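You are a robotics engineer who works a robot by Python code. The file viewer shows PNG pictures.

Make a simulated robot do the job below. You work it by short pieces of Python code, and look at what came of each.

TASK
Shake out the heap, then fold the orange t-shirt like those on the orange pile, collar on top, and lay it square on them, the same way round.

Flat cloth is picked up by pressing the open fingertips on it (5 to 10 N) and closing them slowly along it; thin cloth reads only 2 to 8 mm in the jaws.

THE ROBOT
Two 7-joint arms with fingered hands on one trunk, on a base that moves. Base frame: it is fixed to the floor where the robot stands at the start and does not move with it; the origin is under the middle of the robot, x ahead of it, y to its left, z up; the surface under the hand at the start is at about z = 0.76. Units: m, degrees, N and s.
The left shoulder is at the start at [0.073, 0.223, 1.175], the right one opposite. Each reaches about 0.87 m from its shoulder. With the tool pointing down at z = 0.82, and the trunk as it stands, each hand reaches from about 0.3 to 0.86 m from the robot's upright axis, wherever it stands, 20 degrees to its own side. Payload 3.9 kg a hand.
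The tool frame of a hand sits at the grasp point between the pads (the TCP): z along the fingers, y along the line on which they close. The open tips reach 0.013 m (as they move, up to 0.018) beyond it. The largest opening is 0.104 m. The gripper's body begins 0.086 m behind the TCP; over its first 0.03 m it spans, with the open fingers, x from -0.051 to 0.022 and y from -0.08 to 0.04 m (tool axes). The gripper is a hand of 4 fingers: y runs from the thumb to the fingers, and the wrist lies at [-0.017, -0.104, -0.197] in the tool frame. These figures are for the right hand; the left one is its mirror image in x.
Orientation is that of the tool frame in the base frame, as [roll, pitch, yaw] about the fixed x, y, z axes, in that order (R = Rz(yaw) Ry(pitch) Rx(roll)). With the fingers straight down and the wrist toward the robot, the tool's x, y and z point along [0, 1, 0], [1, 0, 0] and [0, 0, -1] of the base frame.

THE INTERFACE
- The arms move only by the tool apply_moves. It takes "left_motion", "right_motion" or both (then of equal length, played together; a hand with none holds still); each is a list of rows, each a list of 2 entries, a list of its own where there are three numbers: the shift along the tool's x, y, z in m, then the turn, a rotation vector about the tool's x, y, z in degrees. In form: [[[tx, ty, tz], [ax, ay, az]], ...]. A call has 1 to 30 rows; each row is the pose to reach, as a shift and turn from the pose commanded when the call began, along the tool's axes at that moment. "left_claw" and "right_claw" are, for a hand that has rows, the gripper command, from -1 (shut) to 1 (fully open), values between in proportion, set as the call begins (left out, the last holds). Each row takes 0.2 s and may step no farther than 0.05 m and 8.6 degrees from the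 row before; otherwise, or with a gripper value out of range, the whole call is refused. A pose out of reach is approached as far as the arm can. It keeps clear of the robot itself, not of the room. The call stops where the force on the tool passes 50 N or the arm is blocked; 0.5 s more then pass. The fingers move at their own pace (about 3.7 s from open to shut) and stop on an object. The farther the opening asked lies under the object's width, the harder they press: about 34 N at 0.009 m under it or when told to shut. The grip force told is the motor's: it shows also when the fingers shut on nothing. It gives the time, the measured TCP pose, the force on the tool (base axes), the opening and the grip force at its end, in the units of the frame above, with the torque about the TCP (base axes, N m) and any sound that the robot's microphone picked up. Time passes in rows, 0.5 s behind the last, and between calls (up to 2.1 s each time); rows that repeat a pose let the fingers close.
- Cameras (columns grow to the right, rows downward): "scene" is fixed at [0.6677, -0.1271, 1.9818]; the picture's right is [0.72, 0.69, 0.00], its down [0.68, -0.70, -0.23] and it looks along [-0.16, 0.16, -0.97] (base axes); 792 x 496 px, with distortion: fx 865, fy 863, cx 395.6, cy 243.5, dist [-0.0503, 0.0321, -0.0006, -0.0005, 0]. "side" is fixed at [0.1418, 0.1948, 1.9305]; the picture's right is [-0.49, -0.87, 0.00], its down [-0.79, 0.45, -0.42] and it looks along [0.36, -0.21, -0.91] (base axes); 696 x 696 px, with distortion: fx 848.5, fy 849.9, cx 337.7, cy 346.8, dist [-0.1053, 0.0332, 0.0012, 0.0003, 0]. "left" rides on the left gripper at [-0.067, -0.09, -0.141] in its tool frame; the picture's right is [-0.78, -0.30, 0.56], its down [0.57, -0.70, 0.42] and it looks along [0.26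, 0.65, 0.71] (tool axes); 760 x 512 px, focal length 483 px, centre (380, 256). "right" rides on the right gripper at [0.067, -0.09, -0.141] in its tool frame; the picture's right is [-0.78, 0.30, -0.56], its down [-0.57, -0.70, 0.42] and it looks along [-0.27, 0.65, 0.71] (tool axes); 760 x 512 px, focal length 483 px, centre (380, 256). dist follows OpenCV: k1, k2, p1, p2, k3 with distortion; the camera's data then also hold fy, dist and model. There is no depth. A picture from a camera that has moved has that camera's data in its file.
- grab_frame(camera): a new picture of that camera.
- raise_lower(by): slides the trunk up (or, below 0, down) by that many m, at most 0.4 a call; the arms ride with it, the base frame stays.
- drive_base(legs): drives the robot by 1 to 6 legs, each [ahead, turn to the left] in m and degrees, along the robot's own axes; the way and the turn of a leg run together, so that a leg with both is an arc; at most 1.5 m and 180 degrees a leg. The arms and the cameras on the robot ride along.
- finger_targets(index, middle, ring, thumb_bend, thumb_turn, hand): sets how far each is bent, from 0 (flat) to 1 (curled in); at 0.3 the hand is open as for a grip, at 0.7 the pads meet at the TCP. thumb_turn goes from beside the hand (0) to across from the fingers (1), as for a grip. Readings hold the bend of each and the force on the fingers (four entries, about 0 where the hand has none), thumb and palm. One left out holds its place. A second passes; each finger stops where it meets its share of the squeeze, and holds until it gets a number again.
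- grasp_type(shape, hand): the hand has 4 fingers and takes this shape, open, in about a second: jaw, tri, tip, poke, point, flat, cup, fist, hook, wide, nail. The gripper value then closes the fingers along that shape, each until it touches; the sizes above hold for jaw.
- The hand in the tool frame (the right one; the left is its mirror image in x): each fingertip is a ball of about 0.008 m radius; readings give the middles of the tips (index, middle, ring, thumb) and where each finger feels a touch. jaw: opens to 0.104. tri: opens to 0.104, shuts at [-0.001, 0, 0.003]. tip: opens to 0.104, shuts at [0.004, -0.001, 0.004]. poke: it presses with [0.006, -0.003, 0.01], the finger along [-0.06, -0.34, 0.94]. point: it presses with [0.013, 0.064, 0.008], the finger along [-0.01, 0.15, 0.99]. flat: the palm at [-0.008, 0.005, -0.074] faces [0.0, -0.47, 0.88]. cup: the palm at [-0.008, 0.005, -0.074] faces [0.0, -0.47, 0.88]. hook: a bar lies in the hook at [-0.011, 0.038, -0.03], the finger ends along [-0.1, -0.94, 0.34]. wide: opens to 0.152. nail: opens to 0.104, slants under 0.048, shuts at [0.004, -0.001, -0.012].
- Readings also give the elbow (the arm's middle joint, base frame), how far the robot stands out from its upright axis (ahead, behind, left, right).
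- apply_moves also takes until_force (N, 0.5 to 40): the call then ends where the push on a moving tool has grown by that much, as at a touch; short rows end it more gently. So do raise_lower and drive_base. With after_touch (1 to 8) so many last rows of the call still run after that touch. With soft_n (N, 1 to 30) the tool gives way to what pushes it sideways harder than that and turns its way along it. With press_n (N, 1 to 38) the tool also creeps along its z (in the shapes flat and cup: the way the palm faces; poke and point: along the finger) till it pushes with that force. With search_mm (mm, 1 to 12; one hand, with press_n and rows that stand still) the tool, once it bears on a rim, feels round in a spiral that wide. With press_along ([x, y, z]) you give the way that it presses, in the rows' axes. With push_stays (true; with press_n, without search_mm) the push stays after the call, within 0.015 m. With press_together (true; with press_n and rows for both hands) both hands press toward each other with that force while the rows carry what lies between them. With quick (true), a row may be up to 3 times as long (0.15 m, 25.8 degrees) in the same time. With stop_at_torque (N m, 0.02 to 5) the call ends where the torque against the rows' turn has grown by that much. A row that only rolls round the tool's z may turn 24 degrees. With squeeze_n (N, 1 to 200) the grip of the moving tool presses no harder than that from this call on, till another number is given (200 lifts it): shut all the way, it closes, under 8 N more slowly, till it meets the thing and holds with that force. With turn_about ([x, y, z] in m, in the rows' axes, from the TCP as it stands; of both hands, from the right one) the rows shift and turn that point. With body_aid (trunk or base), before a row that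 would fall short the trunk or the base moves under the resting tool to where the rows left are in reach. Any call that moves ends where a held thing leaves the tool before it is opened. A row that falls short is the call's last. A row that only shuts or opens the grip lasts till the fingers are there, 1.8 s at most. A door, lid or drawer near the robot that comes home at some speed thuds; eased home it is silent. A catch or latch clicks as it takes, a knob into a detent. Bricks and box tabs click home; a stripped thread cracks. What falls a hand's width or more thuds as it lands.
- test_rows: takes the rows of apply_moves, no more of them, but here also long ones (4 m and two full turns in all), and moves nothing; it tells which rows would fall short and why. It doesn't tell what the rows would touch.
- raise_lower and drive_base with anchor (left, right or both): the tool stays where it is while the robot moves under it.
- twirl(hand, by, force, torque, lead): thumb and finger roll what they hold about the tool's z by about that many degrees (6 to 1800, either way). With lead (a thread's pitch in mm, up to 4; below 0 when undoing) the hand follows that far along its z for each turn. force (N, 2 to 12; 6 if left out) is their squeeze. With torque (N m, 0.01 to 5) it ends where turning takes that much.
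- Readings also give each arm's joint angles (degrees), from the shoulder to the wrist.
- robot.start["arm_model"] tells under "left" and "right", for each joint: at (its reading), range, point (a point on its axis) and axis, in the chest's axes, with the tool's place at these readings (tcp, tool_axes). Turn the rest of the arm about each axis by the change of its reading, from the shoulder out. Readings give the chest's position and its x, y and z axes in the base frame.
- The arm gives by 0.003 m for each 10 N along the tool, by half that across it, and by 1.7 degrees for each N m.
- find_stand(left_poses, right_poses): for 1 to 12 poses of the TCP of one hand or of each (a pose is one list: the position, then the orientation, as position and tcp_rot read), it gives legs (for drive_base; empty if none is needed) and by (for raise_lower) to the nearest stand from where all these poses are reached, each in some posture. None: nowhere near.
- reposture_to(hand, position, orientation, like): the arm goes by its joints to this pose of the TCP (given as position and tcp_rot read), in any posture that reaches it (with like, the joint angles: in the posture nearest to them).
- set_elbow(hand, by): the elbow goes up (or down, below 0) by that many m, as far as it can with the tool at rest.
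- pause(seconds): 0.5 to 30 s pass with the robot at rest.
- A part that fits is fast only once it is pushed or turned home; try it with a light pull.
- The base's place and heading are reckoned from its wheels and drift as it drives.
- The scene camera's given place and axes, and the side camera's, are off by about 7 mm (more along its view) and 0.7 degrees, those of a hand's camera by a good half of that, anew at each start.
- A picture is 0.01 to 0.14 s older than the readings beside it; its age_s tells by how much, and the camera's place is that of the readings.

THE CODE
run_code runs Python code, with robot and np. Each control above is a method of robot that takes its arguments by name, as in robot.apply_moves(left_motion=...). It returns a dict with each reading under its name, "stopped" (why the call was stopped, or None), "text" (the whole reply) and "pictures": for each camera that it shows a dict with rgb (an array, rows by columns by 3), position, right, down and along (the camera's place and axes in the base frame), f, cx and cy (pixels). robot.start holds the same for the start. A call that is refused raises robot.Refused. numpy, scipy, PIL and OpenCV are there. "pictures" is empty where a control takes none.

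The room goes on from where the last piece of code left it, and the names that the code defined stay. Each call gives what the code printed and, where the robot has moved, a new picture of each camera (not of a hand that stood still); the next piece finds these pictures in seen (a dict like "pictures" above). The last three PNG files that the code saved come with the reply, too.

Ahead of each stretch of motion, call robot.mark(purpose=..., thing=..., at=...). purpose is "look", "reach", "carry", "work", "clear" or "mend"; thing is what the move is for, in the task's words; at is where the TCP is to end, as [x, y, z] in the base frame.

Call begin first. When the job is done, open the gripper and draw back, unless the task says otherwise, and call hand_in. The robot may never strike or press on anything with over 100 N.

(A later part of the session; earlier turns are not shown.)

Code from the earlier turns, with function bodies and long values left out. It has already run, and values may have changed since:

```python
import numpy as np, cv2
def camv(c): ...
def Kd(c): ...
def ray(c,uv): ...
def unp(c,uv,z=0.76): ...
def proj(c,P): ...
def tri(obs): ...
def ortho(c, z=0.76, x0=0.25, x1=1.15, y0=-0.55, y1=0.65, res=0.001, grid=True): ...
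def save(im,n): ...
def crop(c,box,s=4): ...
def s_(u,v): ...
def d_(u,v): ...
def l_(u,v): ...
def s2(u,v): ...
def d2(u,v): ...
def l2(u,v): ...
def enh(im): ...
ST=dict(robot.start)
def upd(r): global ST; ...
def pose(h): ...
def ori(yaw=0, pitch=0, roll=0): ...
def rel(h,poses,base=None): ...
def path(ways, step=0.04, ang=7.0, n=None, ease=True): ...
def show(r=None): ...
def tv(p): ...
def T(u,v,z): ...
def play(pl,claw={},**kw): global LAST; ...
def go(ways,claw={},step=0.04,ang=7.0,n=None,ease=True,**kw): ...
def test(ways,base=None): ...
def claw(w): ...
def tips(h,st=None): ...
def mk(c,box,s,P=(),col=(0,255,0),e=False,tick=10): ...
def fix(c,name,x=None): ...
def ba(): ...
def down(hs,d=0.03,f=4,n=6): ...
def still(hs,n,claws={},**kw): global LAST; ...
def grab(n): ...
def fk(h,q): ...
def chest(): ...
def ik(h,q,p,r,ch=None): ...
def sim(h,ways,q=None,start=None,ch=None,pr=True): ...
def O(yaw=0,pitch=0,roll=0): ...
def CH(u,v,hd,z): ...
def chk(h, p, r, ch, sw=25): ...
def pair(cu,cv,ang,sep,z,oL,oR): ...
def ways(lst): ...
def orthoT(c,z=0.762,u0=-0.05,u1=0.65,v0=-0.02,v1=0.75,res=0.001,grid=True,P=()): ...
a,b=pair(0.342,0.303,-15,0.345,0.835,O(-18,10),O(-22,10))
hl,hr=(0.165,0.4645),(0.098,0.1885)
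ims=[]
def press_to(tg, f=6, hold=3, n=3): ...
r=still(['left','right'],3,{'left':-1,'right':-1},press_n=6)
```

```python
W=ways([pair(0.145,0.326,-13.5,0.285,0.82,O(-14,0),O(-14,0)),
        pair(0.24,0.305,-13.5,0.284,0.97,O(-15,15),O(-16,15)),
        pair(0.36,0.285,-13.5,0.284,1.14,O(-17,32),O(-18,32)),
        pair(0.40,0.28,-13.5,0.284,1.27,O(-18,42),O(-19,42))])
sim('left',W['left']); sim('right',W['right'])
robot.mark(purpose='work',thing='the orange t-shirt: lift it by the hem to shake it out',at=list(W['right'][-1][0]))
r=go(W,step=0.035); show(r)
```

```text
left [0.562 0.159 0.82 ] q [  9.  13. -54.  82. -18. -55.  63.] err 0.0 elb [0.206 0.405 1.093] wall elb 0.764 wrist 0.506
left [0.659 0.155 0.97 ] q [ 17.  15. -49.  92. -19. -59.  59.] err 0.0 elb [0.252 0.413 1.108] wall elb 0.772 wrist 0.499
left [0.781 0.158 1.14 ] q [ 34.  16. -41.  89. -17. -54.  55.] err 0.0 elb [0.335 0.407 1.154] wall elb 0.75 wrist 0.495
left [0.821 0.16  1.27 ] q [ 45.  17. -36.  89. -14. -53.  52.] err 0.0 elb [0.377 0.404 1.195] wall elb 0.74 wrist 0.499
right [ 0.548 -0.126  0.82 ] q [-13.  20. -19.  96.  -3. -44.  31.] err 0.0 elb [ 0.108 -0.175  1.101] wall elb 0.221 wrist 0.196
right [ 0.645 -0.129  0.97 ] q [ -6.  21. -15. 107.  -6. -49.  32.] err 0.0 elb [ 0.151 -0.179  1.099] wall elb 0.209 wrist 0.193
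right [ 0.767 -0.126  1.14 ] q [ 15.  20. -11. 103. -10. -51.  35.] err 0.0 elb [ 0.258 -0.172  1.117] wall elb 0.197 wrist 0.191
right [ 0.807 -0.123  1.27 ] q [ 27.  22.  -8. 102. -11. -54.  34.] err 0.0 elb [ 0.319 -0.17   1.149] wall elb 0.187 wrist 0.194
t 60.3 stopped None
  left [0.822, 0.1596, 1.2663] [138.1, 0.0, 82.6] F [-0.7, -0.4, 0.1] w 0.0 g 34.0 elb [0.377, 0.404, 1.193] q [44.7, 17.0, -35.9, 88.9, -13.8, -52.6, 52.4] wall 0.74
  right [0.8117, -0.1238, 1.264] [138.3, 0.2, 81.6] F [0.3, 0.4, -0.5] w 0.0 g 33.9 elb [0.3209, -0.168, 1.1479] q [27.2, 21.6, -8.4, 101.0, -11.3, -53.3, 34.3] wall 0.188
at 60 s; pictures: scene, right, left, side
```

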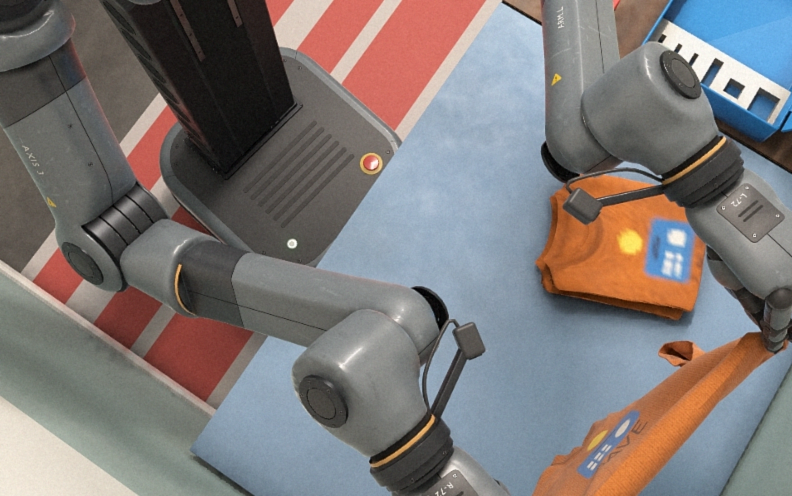

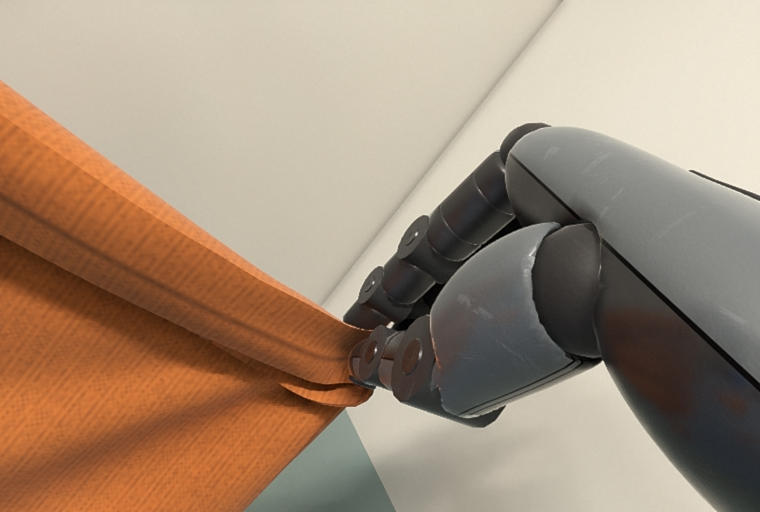

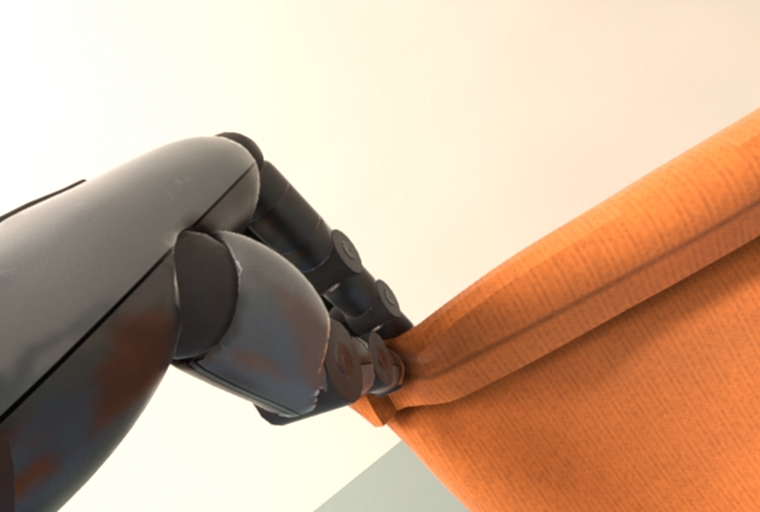

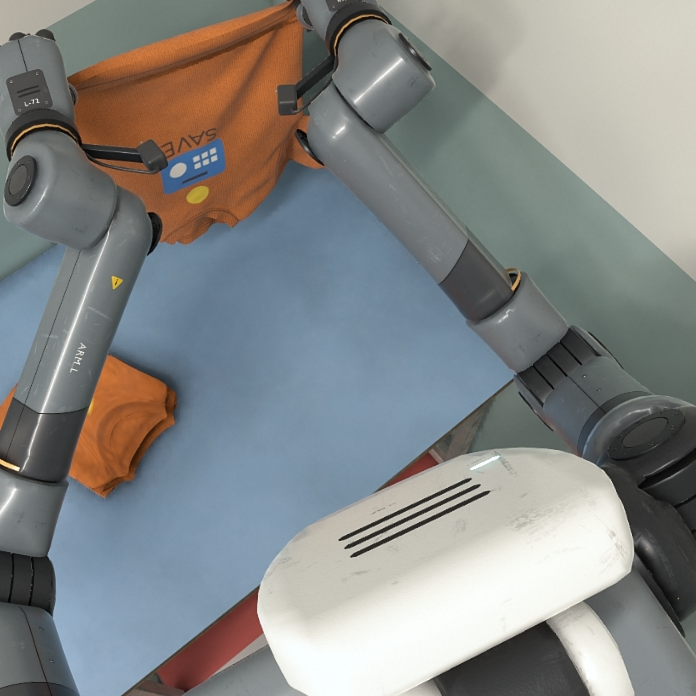

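```python
S5,D5=fix(seen['scene'],'scene'),fix(seen['side'],'side')
save(np.hstack([mk(S5,(520,300,792,496),3,tick=20)[:588],mk(D5,(50,0,345,260),3,tick=20)[192:780]]),'t.png')
for n,a,b in [('yellow',(598,438),(197,195)),('white',(622,428),(178,170))]:
    X_,e=tri([(S5,a),(D5,b)]); print(n,X_.round(3),tv(X_).round(3),e)
# view on the vertical plane of the shirt
def planeview(c,p0,dirh,res=0.001):
    s=np.arange(0.33,-0.33,-res); zz=np.arange(1.3,0.76,-res); Z,S_=np.meshgrid(zz,s,indexing='ij')
    Pp=np.stack([p0[0]+S_*dirh[0],p0[1]+S_*dirh[1],Z],-1).reshape(-1,3)
    uv=proj(c,Pp).reshape(Z.shape+(2,)).astype(np.float32)
    im=cv2.remap(np.ascontiguousarray(c['rgb']),uv[...,0],uv[...,1],cv2.INTER_CUBIC)
    for z in np.arange(0.8,1.3,0.05): cv2.putText(im,'%.2f -'%z,(0,int((1.3-z)/res)+4),0,0.4,(255,255,0),1)
    return im
pl_,pr_=np.array(ST['left_position']),np.array(ST['right_position']); d=(pl_-pr_)/np.linalg.norm(pl_-pr_)
save(np.hstack([planeview(c,(pl_+pr_)/2,d) for c in (D5,S5)]),'u.png')
```

```text
yellow [0.823 0.034 0.982] [0.412 0.294] [array([ 0.4, -0.1]), array([0.4, 0.1])]
white [0.825 0.05  1.046] [0.417 0.309] [array([ 0.7, -0.2]), array([0.6, 0.1])]
at 60 s; pictures: t.png, u.png
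```

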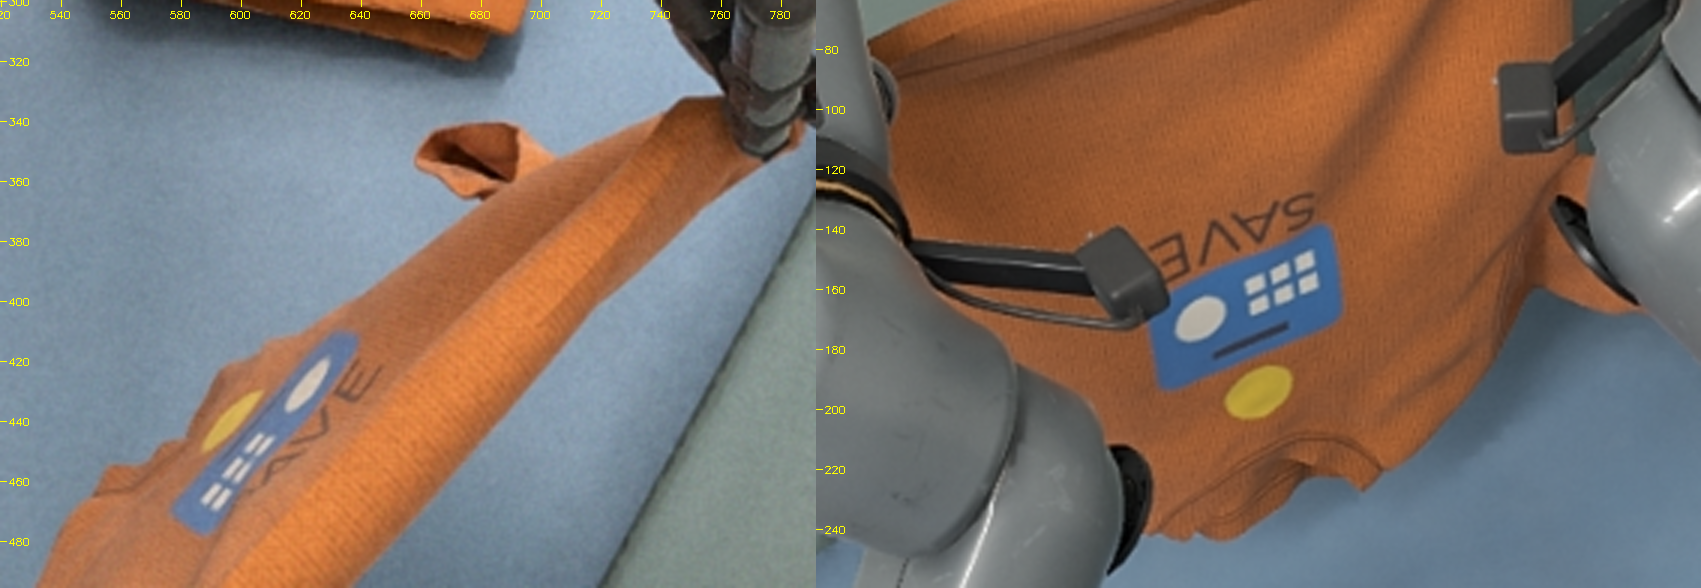

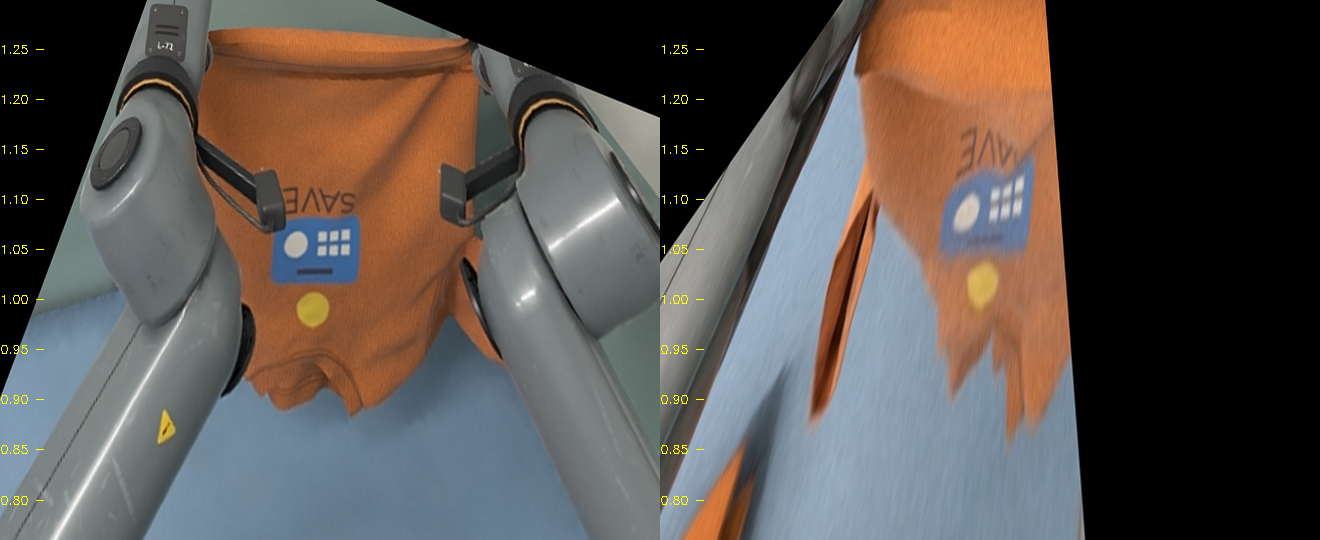

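```python
ZR=0.006
def pair(cu,cv,ang,sep,z,oL,oR):
    n=np.array([-np.sin(np.radians(ang)),np.cos(np.radians(ang))])
    return (T(cu+n[0]*sep/2,cv+n[1]*sep/2,z),oL),(T(cu-n[0]*sep/2,cv-n[1]*sep/2,z+ZR),oR)
AX=-12.5
def on(u,z,pitch,sep=0.283,yl=-18,yr=-21): return pair(u,0.281+(u-0.3)*np.tan(np.radians(AX)),AX,sep,z,O(yl,pitch),O(yr,pitch))
seq=[on(0.42,1.20,42),on(0.42,1.20,42),on(0.42,1.31,42),on(0.42,1.31,42),on(0.45,1.20,44),on(0.45,1.20,44),on(0.45,1.31,44),on(0.45,1.31,44),on(0.48,1.22,46),on(0.50,1.19,48),on(0.505,1.18,48)]
W=ways(seq); sim('left',W['left'][-4:]); sim('right',W['right'][-4:])
```

```text
left [0.874 0.137 1.31 ] q [ 56.  13. -35.  74. -13. -48.  54.] err 0.0 elb [0.412 0.37  1.238] wall elb 0.7 wrist 0.467
left [0.904 0.136 1.22 ] q [ 53.   9. -36.  57. -31. -32.  69.] err 0.0 elb [0.401 0.352 1.22 ] wall elb 0.684 wrist 0.461
left [0.925 0.136 1.19 ] q [ 56.   6. -35.  42. -49. -23.  88.] err 0.0 elb [0.407 0.335 1.23 ] wall elb 0.667 wrist 0.458
left [0.93  0.136 1.18 ] q [ 57.   5. -35.  37. -55. -21.  95.] err 0.0 elb [0.41  0.331 1.235] wall elb 0.662 wrist 0.456
right [ 0.865 -0.145  1.316] q [ 39.  24.  -7.  89.  -9. -51.  34.] err 0.0 elb [ 0.37  -0.166  1.19 ] wall elb 0.182 wrist 0.17
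right [ 0.895 -0.146  1.226] q [ 36.  18.  -6.  75. -23. -34.  43.] err 0.0 elb [ 0.358 -0.144  1.169] wall elb 0.184 wrist 0.164
right [ 0.916 -0.147  1.196] q [ 38.  14.  -2.  64. -35. -24.  50.] err 0.0 elb [ 0.365 -0.124  1.171] wall elb 0.207 wrist 0.16
right [ 0.921 -0.147  1.186] q [ 38.  13.  -1.  61. -38. -21.  52.] err 0.0 elb [ 0.368 -0.118  1.173] wall elb 0.224 wrist 0.159
at 60 s; pictures: none, as the robot has not moved
```

```python
seq=[on(0.41,1.20,40),on(0.41,1.20,40),on(0.41,1.31,40),on(0.41,1.31,40),on(0.44,1.20,40),on(0.44,1.20,40),on(0.44,1.31,40),on(0.44,1.31,40),on(0.465,1.24,40),on(0.485,1.20,40),on(0.495,1.185,40)]
W=ways(seq)
robot.mark(purpose='work',thing='the orange t-shirt: shake it out',at=list(W['right'][-1][0]))
r=play(W,quick=True); show(r)
```

```text
t 64.1 stopped None
  left [0.9204, 0.1365, 1.1843] [140.0, -0.2, 82.8] F [-0.9, 0.4, 0.5] w 0.0 g 34.0 elb [0.4169, 0.3489, 1.2459] q [59.6, 10.2, -45.2, 47.3, -20.4, -31.1, 73.1] wall 0.678
  right [0.9097, -0.1461, 1.191] [140.2, -0.2, 80.0] F [0.2, 0.1, -0.7] w 0.0 g 34.2 elb [0.3699, -0.1428, 1.1819] q [39.0, 19.0, -8.1, 68.0, -16.7, -35.0, 41.1] wall 0.204
at 64 s; pictures: scene, right, left, side
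```

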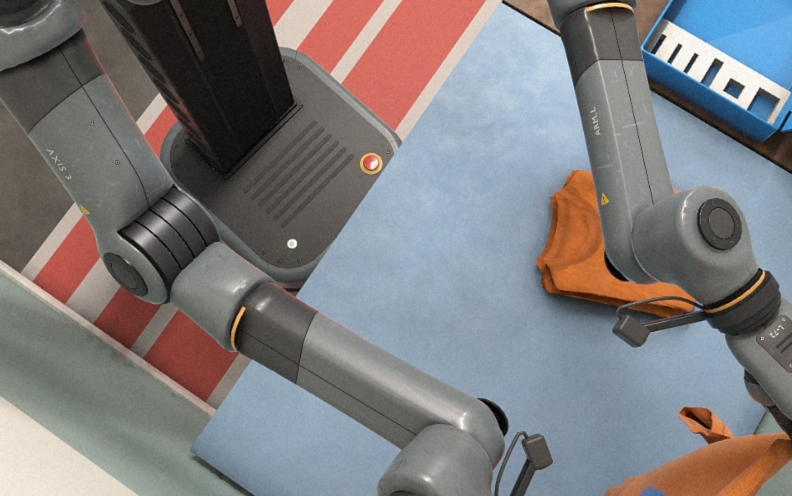

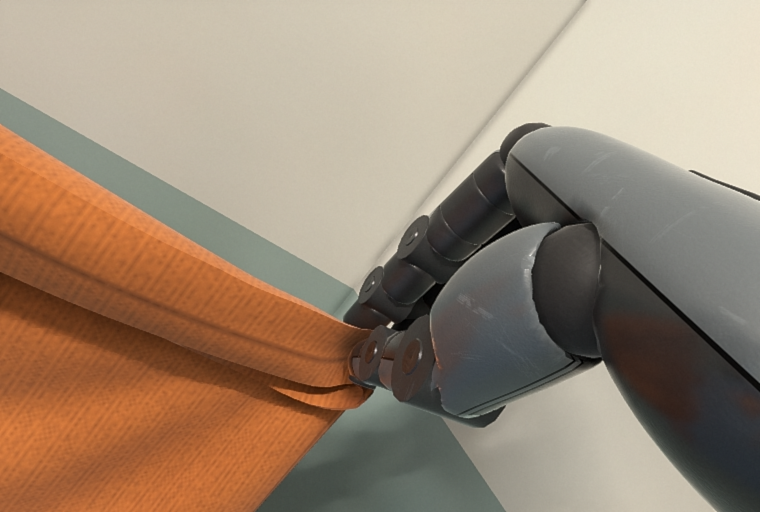

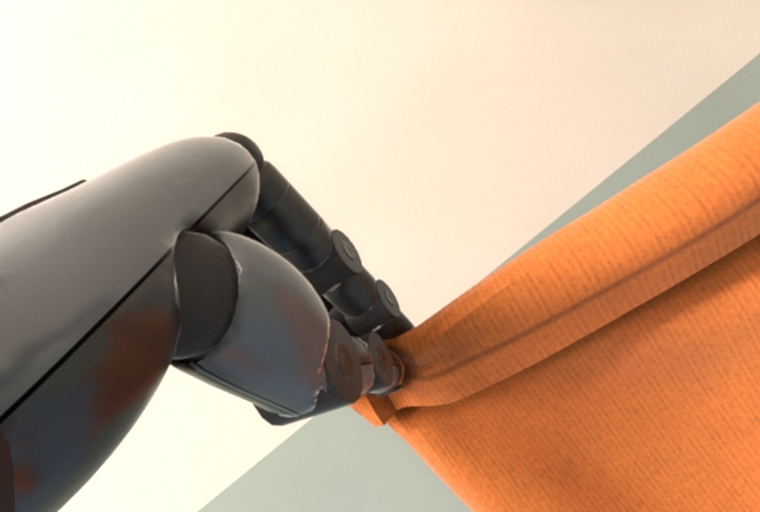

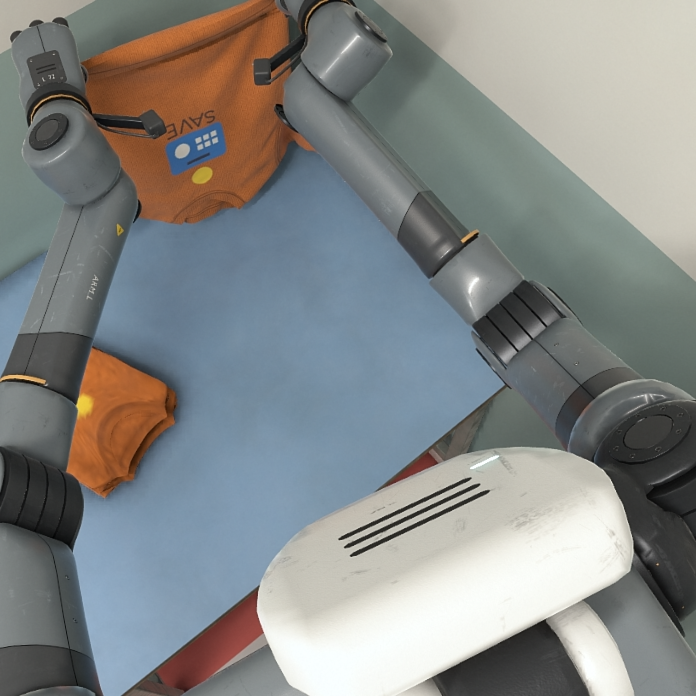

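```python
S6,D6=fix(seen['scene'],'scene'),fix(seen['side'],'side')
cen=tv((np.array(ST['left_position'])+np.array(ST['right_position']))/2); a_=np.array([np.cos(np.radians(AX)),np.sin(np.radians(AX))]); n_=np.array([-a_[1],a_[0]])
for uv in [(680,413),(705,409),(731,436),(710,441)]:
    print(uv,[(lambda q:(round(q@a_,3),round(q@n_,3)))(tv(unp(S6,uv,z))-cen) for z in (0.86,0.91,0.96)])
save(mk(S6,(600,370,792,496),6,tick=20),'t.png')
save(mk(D6,(90,90,340,240),5,tick=20),'u.png')
```

```text
(680, 413) [(np.float64(-0.021), np.float64(0.153)), (np.float64(-0.031), np.float64(0.141)), (np.float64(-0.041), np.float64(0.128))]
(705, 409) [(np.float64(-0.002), np.float64(0.18)), (np.float64(-0.013), np.float64(0.166)), (np.float64(-0.023), np.float64(0.152))]
(731, 436) [(np.float64(0.044), np.float64(0.178)), (np.float64(0.031), np.float64(0.164)), (np.float64(0.018), np.float64(0.15))]
(710, 441) [(np.float64(0.029), np.float64(0.154)), (np.float64(0.017), np.float64(0.141)), (np.float64(0.005), np.float64(0.129))]
at 64 s; pictures: t.png, u.png
```

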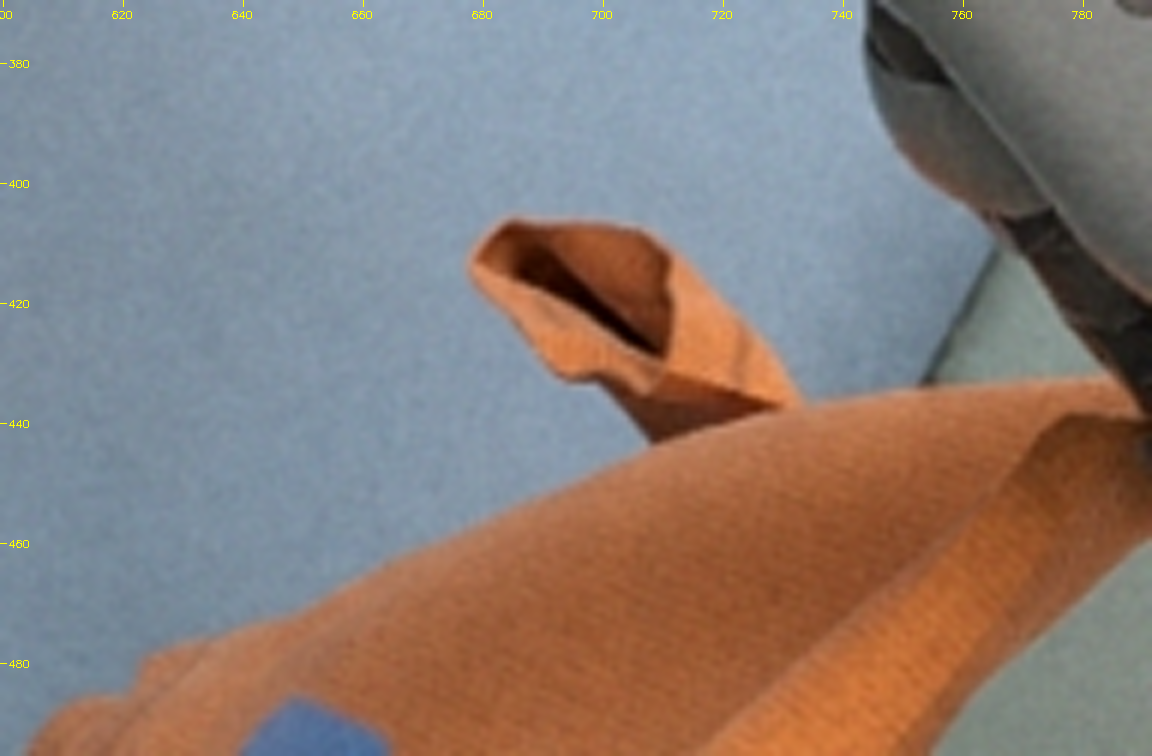

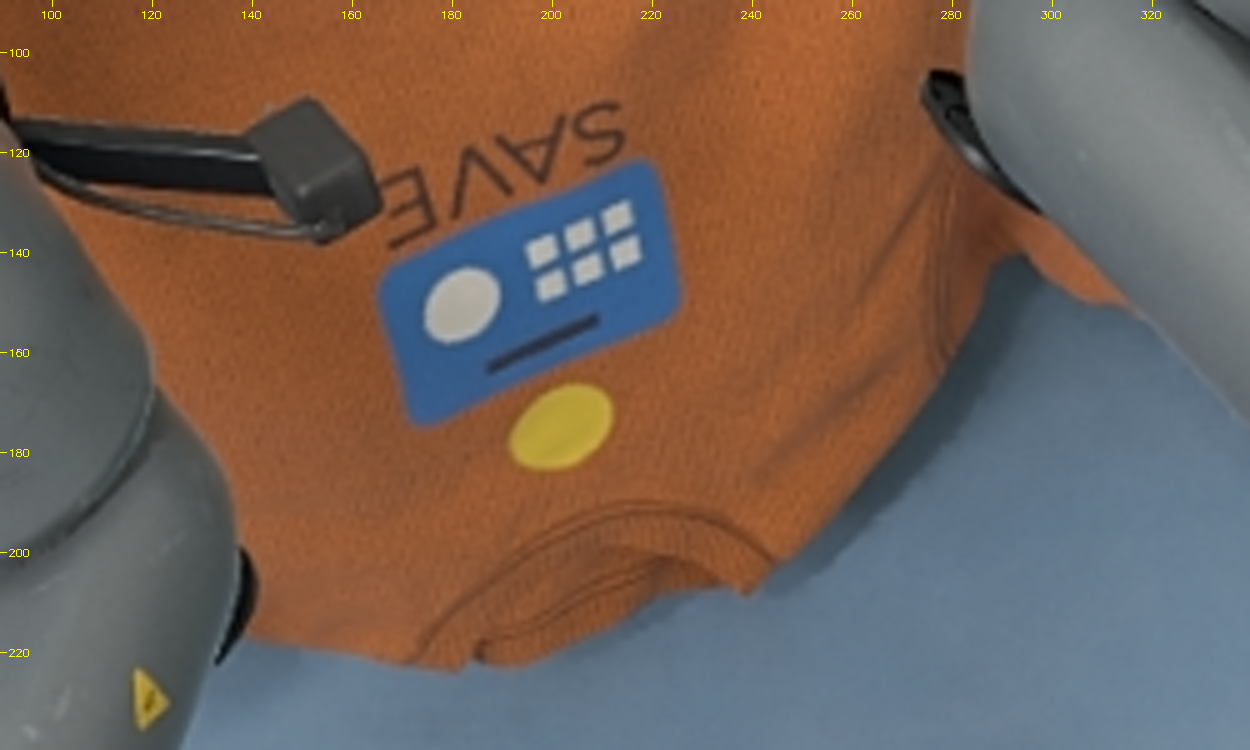

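```python
W=ways([on(0.465,1.14,37),on(0.40,1.07,31),on(0.29,0.955,20,yl=-16,yr=-18),on(0.185,0.85,8,yl=-15,yr=-16),on(0.125,0.795,2,yl=-14,yr=-14),on(0.10,0.778,0,0.286,yl=-13,yr=-13)])
robot.mark(purpose='work',thing='the orange t-shirt: lay it out flat, front down',at=list(W['right'][-1][0]))
r=go(W,step=0.04); show(r)
```

```text
t 68.6 stopped None
  left [0.5147, 0.15, 0.7793] [-179.7, 0.1, 87.7] F [0.0, -0.2, 0.2] w 0.0 g 34.1 elb [0.1939, 0.4141, 1.092] q [7.1, 15.3, -61.9, 78.6, -24.1, -52.6, 75.2] wall 0.784
  right [0.5058, -0.1363, 0.784] [-179.9, 0.1, 87.4] F [0.2, 0.1, 0.0] w 0.0 g 34.2 elb [0.0791, -0.1773, 1.108] q [-19.0, 21.2, -20.0, 94.1, -5.9, -35.9, 32.2] wall 0.224
at 69 s; pictures: scene, right, left, side
```

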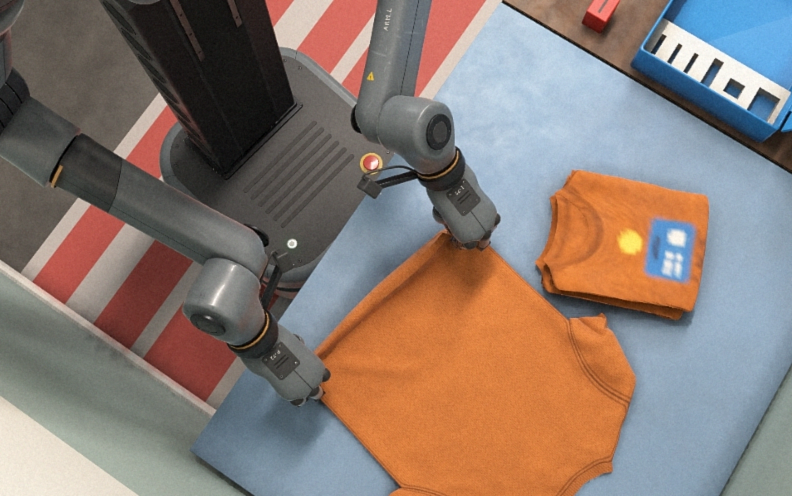

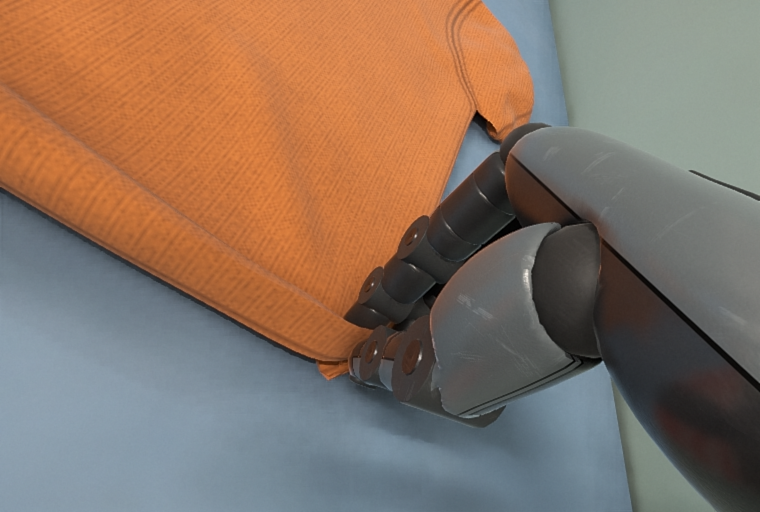

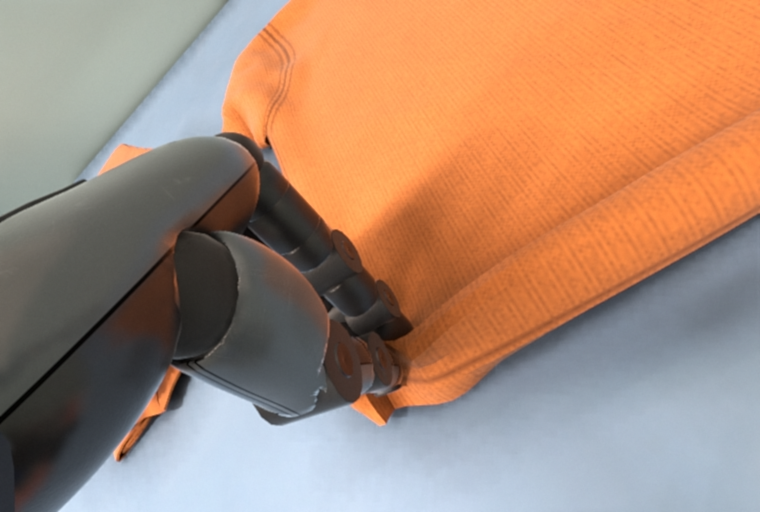

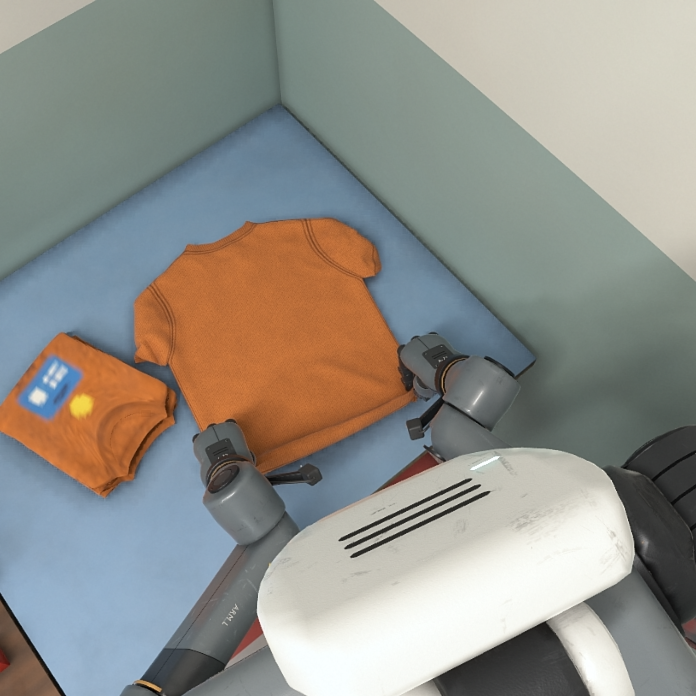

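```python
S7,D7=fix(seen['scene'],'scene'),fix(seen['side'],'side')
save(np.hstack([orthoT(c,0.762,0,0.56,-0.01,0.56,0.00065) for c in (S7,D7)]),'o.png')
save(np.hstack([orthoT(c,0.787,0.2,0.52,0.44,0.76,0.0004) for c in (S7,D7)]),'p.png')
```

```text
at 69 s; pictures: o.png, p.png
```

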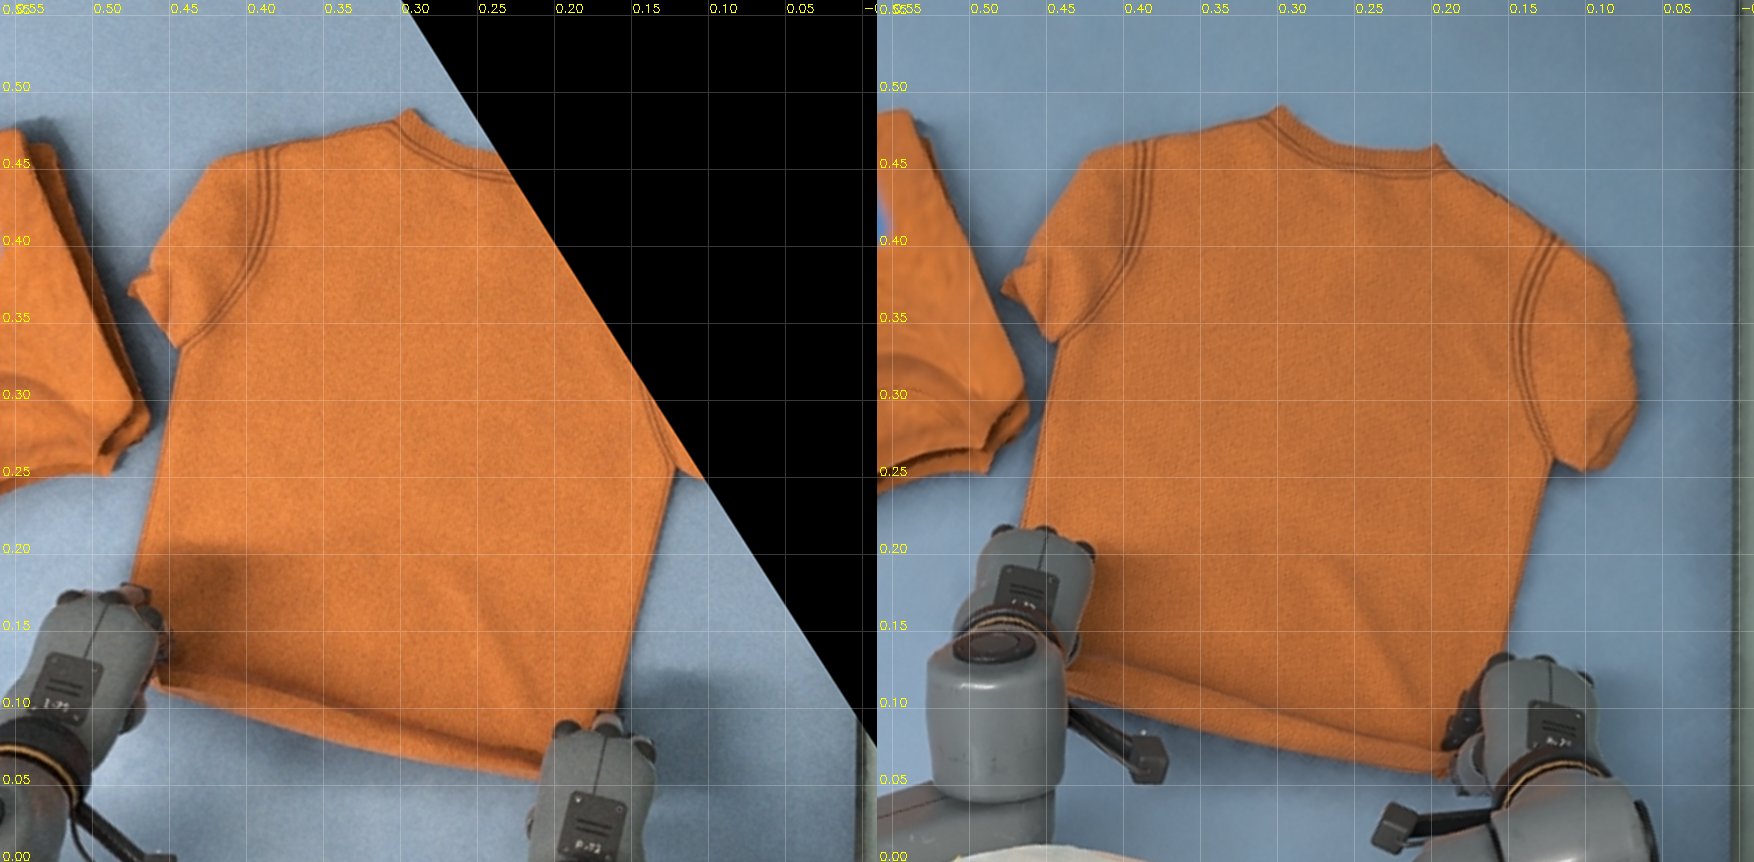

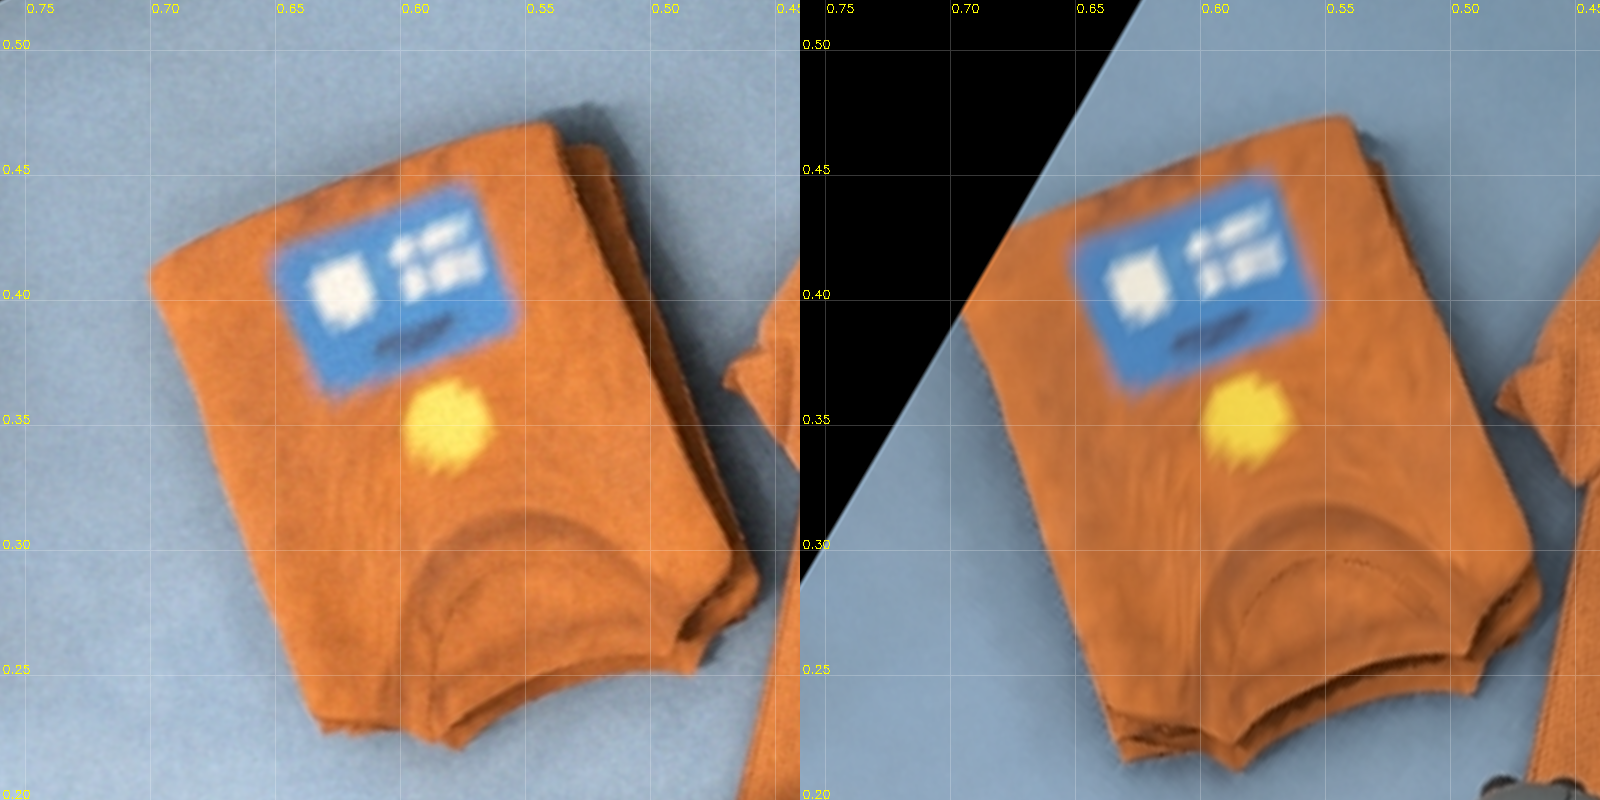

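```python
SC=np.array([0.2985,0.283]); SA=-12.8
def SH(s,x,z):
    a=np.radians(SA); q=SC+s*np.array([np.cos(a),np.sin(a)])+x*np.array([-np.sin(a),np.cos(a)]); return T(q[0],q[1],z)
def sx(p):
    a=np.radians(SA); d=tv(p)-SC; return np.array([d@[np.cos(a),np.sin(a)],d@[-np.sin(a),np.cos(a)]])
def OS(yaw=0,pitch=0,roll=0): return O(yaw+SA,pitch,roll)
for cu,cv,hd,z in ((-0.225,0.523,-10,1.18),(-0.21,0.515,-18,1.18)):
    ch=CH(cu,cv,hd,z); print(cu,cv,hd,z)
    chk('right',SH(0.06,0.175,0.777),OS(60),ch); chk('right',SH(0.06,0.02,0.795),OS(60,30),ch)
    chk('left',SH(-0.22,0.14,0.77),OS(-90),ch); chk('left',SH(-0.22,0.06,0.79),OS(-90,-20),ch)
    chk('right',SH(0.06,-0.185,0.777),OS(-50),ch); chk('right',SH(0.06,-0.02,0.795),OS(-50,30),ch)
    chk('left',SH(-0.22,-0.14,0.77),OS(-90),ch); chk('left',SH(-0.22,-0.06,0.79),OS(-90,30),ch)
    chk('right',SH(0.14,-0.065,0.777),OS(10),ch); chk('left',SH(0.14,0.065,0.77),OS(-35),ch)
    chk('right',SH(-0.21,-0.065,0.79),OS(10,-15),ch); chk('left',SH(-0.21,0.065,0.79),OS(-35,-15),ch)
```

```text
-0.225 0.523 -10 1.18
right [0.4  0.44] 0.78 err 0.0 SW 0.564 q [ 39.  14. -39.  75.  45. -60. -16.] elb uv [0.002 0.247] 0.96 wrist v 0.352
right [0.36 0.29] 0.8 err 0.0 SW 0.532 q [ 20.  40. -26.  90.  94. -39. -56.] elb uv [-0.105  0.181] 0.93 wrist v 0.139
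left [0.11 0.47] 0.77 err 0.0 SW 0.38 q [  9.  36. -48. 127.  51. -70. -33.] elb uv [-0.071  0.83 ] 0.91 wrist v 0.566
left [0.1  0.39] 0.79 err 0.0 SW 0.423 q [ 25.  15. -62. 115.  35. -92. -14.] elb uv [0.01  0.736] 0.92 wrist v 0.417
right [0.32 0.09] 0.78 err 0.0 SW 0.502 q [ 17.  14. -10.  84. -17. -83.  66.] elb uv [-0.09   0.179] 0.93 wrist v 0.175
right [0.35 0.25] 0.8 err 0.0 SW 0.529 q [ 20.   2. -34.  70. -54. -87.  95.] elb uv [-0.052  0.251] 0.93 wrist v 0.41
left [0.05 0.2 ] 0.77 err 0.0 SW 0.524 q [ 33.  -5. -69.  87.  36. -63. -12.] elb uv [0.021 0.636] 0.94 wrist v 0.293
left [0.07 0.27] 0.79 err 0.0 SW 0.455 q [ 27.  26. -69. 110.  62. -30. -31.] elb uv [-0.021  0.772] 0.91 wrist v 0.454
right [0.42 0.19] 0.78 err 0.0 SW 0.554 q [ 30.  21. -21.  74.  20. -59.  17.] elb uv [-0.033  0.187] 0.96 wrist v 0.177
left [0.45 0.32] 0.77 err 0.0 SW 0.629 q [ 57.  -3. -40.  38.  34. -46.   3.] elb uv [0.119 0.613] 1.04 wrist v 0.404
right [0.08 0.27] 0.79 err 0.0 SW 0.293 q [-22.  27. -25. 139.   6. -86.  24.] elb uv [-0.305  0.192] 0.93 wrist v 0.252
left [0.11 0.39] 0.79 err 0.0 SW 0.392 q [  9.   9. -59. 116.   2. -92.  26.] elb uv [-0.008  0.762] 0.91 wrist v 0.441
-0.21 0.515 -18 1.18
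right [0.4  0.44] 0.78 err 0.0 SW 0.581 q [ 44.   6. -45.  69.  46. -58. -17.] elb uv [0.002 0.248] 0.98 wrist v 0.352
right [0.36 0.29] 0.8 err 0.0 SW 0.542 q [ 27.  33. -34.  87.  92. -40. -56.] elb uv [-0.105  0.172] 0.93 wrist v 0.139
left [0.11 0.47] 0.77 err 0.0 SW 0.343 q [ -3.  43. -42. 135.  47. -67. -31.] elb uv [-0.069  0.834] 0.92 wrist v 0.566
left [0.1  0.39] 0.79 err 0.0 SW 0.383 q [ 17.  22. -59. 124.  31. -94. -11.] elb uv [0.034 0.742] 0.91 wrist v 0.417
right [0.32 0.09] 0.78 err 0.0 SW 0.514 q [ 22.   9. -17.  80. -18. -82.  67.] elb uv [-0.091  0.172] 0.94 wrist v 0.175
right [0.35 0.25] 0.8 err 0.0 SW 0.545 q [ 24.  -4. -40.  64. -55. -87.  96.] elb uv [-0.053  0.252] 0.94 wrist v 0.41
left [0.05 0.2 ] 0.77 err 0.0 SW 0.488 q [ 27.   3. -67.  97.  31. -65.  -7.] elb uv [0.052 0.639] 0.92 wrist v 0.293
left [0.07 0.27] 0.79 err 0.0 SW 0.419 q [ 18.  34. -66. 118.  52. -28. -24.] elb uv [-0.     0.781] 0.91 wrist v 0.454
right [0.42 0.19] 0.78 err 0.0 SW 0.567 q [ 35.  15. -28.  69.  19. -58.  17.] elb uv [-0.034  0.182] 0.97 wrist v 0.177
left [0.45 0.32] 0.77 err 0.0 SW 0.584 q [ 41.   9. -35.  63.  26. -55.   9.] elb uv [0.133 0.639] 0.98 wrist v 0.404
right [0.08 0.27] 0.79 err 0.0 SW 0.303 q [-15.  26. -33. 137.   5. -88.  23.] elb uv [-0.301  0.176] 0.92 wrist v 0.252
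left [0.11 0.39] 0.79 err 0.0 SW 0.355 q [  1.  14. -56. 124.  -2. -93.  29.] elb uv [0.017 0.768] 0.91 wrist v 0.441
at 69 s; pictures: none, as the robot has not moved
```

```python
robot.mark(purpose='work',thing='the orange t-shirt: keep the hem in place and step up to the table for folding',at=list(ST['right_position']))
r=upd(robot.drive_base(legs=[[0.095,-6.5]],anchor='both')); show(r)
if not r['stopped']:
    r=upd(robot.raise_lower(by=-0.185,anchor='both')); show(r)
print(ST['robot x, y, heading'],tv(ST['chest position']),ST['chest position'],ST['stands out'])
```

```text
t 71.4 stopped None
  left [0.5128, 0.1509, 0.7789] [-179.7, 0.0, 87.8] F [0.0, -0.4, 0.0] w 0.0 g 34.5 elb [0.2402, 0.445, 1.099] q [-8.0, 23.6, -63.0, 91.7, -36.3, -56.8, 84.3] wall 0.806
  right [0.5043, -0.1355, 0.7846] [-179.8, 0.1, 87.7] F [0.0, 0.0, 0.2] w 0.0 g 34.2 elb [0.085, -0.166, 1.1249] q [-29.1, 21.2, -24.4, 101.6, -10.9, -32.7, 29.8] wall 0.234
t 74.6 stopped None
  left [0.5124, 0.1512, 0.78] [-179.8, 0.0, 87.8] F [0.2, -0.4, 0.0] w 0.0 g 33.9 elb [0.231, 0.4623, 0.9228] q [-10.1, 27.1, -61.1, 127.0, -29.1, -82.5, 65.0] wall 0.824
  right [0.5046, -0.1351, 0.7853] [-179.8, 0.1, 87.9] F [0.3, 0.5, -0.1] w 0.0 g 34.3 elb [0.0591, -0.2139, 0.977] q [-34.6, 32.4, -20.7, 138.0, -1.0, -59.6, 28.2] wall 0.192
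[0.171, 0.1376, -5.1] [-0.21062689  0.51455302] [0.1705, 0.1355, 1.1904] [0.4, 0.24, 0.4, 0.43]
at 75 s; pictures: scene, side
```

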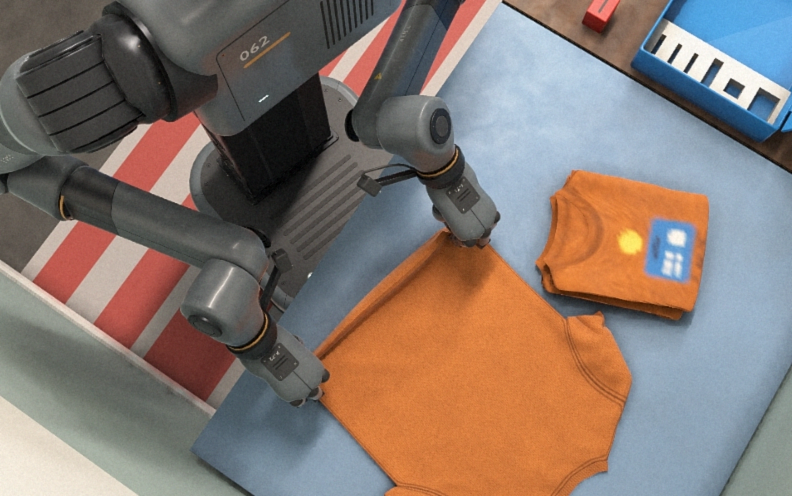

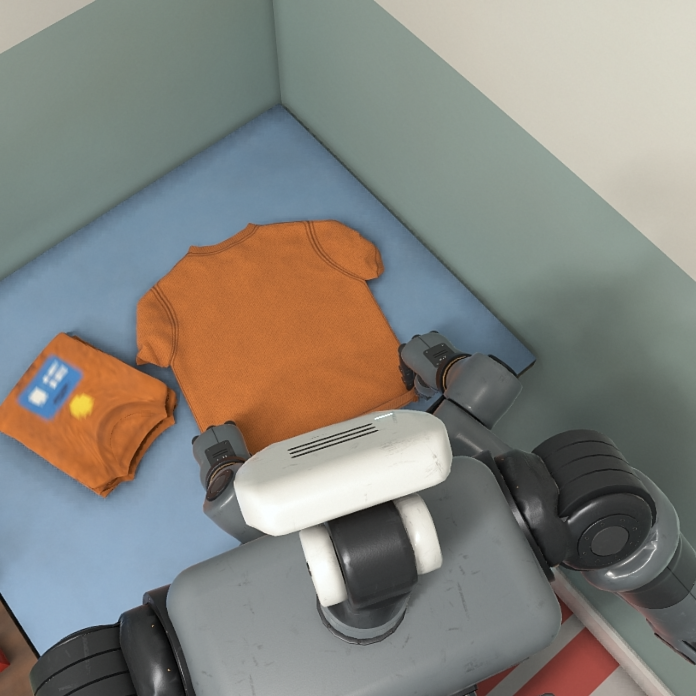

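```python
D8=fix(seen['side'],'side')
q=[tv(unp(D8,uv,0.762)) for uv in [(170,365),(365,280),(191,246),(249,223)]]; print(np.round(q,3))
SC=np.array([0.2945,0.283])
robot.mark(purpose='clear',thing='hem corners of the orange t-shirt',at=list(SH(-0.215,-0.143,0.79)))
pl={h:[(pose(h)[0]+np.array([-0.001*i,0,-0.001*i]),pose(h)[1]) for i in (1,2,3,3)] for h in ('left','right')}
r=play(pl,claw={'left':claw(0.028),'right':claw(0.030)}); show(r)
W={'right':[(SH(-0.205,-0.135,0.825),OS(3)),(SH(-0.04,0.04,0.845),OS(40)),(SH(0.063,0.163,0.815),OS(65))],
   'left':[(SH(-0.212,0.143,0.812),OS(-8)),(SH(-0.218,0.142,0.815),OS(-58)),(SH(-0.222,0.141,0.80),OS(-90))]}
sim('left',W['left']); sim('right',W['right'])
robot.mark(purpose='reach',thing='left sleeve and left side edge of the orange t-shirt',at=list(SH(0.063,0.163,0.78)))
r=go(W,step=0.04); show(r)
```

```text
[[0.333 0.441]
 [0.257 0.119]
 [0.485 0.294]
 [0.46  0.196]]
t 76.4 stopped None
  left [0.5096, 0.151, 0.7757] [-179.8, 0.0, 87.8] F [0.0, -0.1, 0.4] w 0.0296 g 0.0 elb [0.2279, 0.463, 0.924] q [-10.5, 27.3, -61.5, 126.5, -29.7, -81.9, 65.6] wall 0.826
  right [0.5023, -0.1344, 0.7813] [-179.8, 0.1, 87.9] F [0.2, 0.0, -0.2] w 0.03 g 0.1 elb [0.0571, -0.212, 0.977] q [-35.1, 32.2, -21.0, 137.5, -1.6, -58.7, 28.2] wall 0.194
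left [0.503 0.152 0.812] q [ -9.  31. -62. 135. -25. -83.  58.] err 0.0 elb [0.236 0.479 0.931] wall elb 0.827 wrist 0.522
left [0.497 0.152 0.815] q [  4.  55. -58. 143.  17. -58.  21.] err 0.0 elb [0.317 0.569 1.006] wall elb 0.85 wrist 0.574
left [0.493 0.151 0.8  ] q [ 22.  62. -64. 139.  52. -49. -13.] err 0.0 elb [0.387 0.577 1.055] wall elb 0.909 wrist 0.568
right [ 0.5   -0.126  0.825] q [-35.  35. -20. 144.   2. -65.  26.] err 0.009 elb [ 0.06  -0.224  0.982] wall elb 0.182 wrist 0.196
right [0.671 0.043 0.845] q [ 16.  28. -37. 118.  29. -73.   8.] err 0.0 elb [ 0.317 -0.217  0.944] wall elb 0.137 wrist 0.268
right [0.779 0.162 0.815] q [ 44.  12. -44.  75.  51. -63. -20.] err 0.0 elb [ 0.447 -0.124  1.001] wall elb 0.145 wrist 0.335
t 77.9 stopped stopped in row 1 (right hand): the arm was blocked (forearm on something outside); the commanded pose is now the measured one
  left [0.5094, 0.1514, 0.7761] [-179.8, 0.0, 87.8] F [0.1, -0.1, 0.2] w 0.0296 g 0.1 elb [0.2289, 0.4632, 0.9221] q [-10.5, 27.2, -61.5, 126.8, -29.6, -82.2, 65.3] wall 0.826
  right [0.5019, -0.1316, 0.7809] [-179.7, -0.3, 87.6] F [0.4, 0.1, 0.3] w 0.03 g 0.1 elb [0.1092, -0.3238, 1.0491] q [-27.5, 60.9, -31.0, 137.8, -3.7, -53.5, 59.4] wall 0.075
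at 78 s; pictures: scene, right, left, side
```

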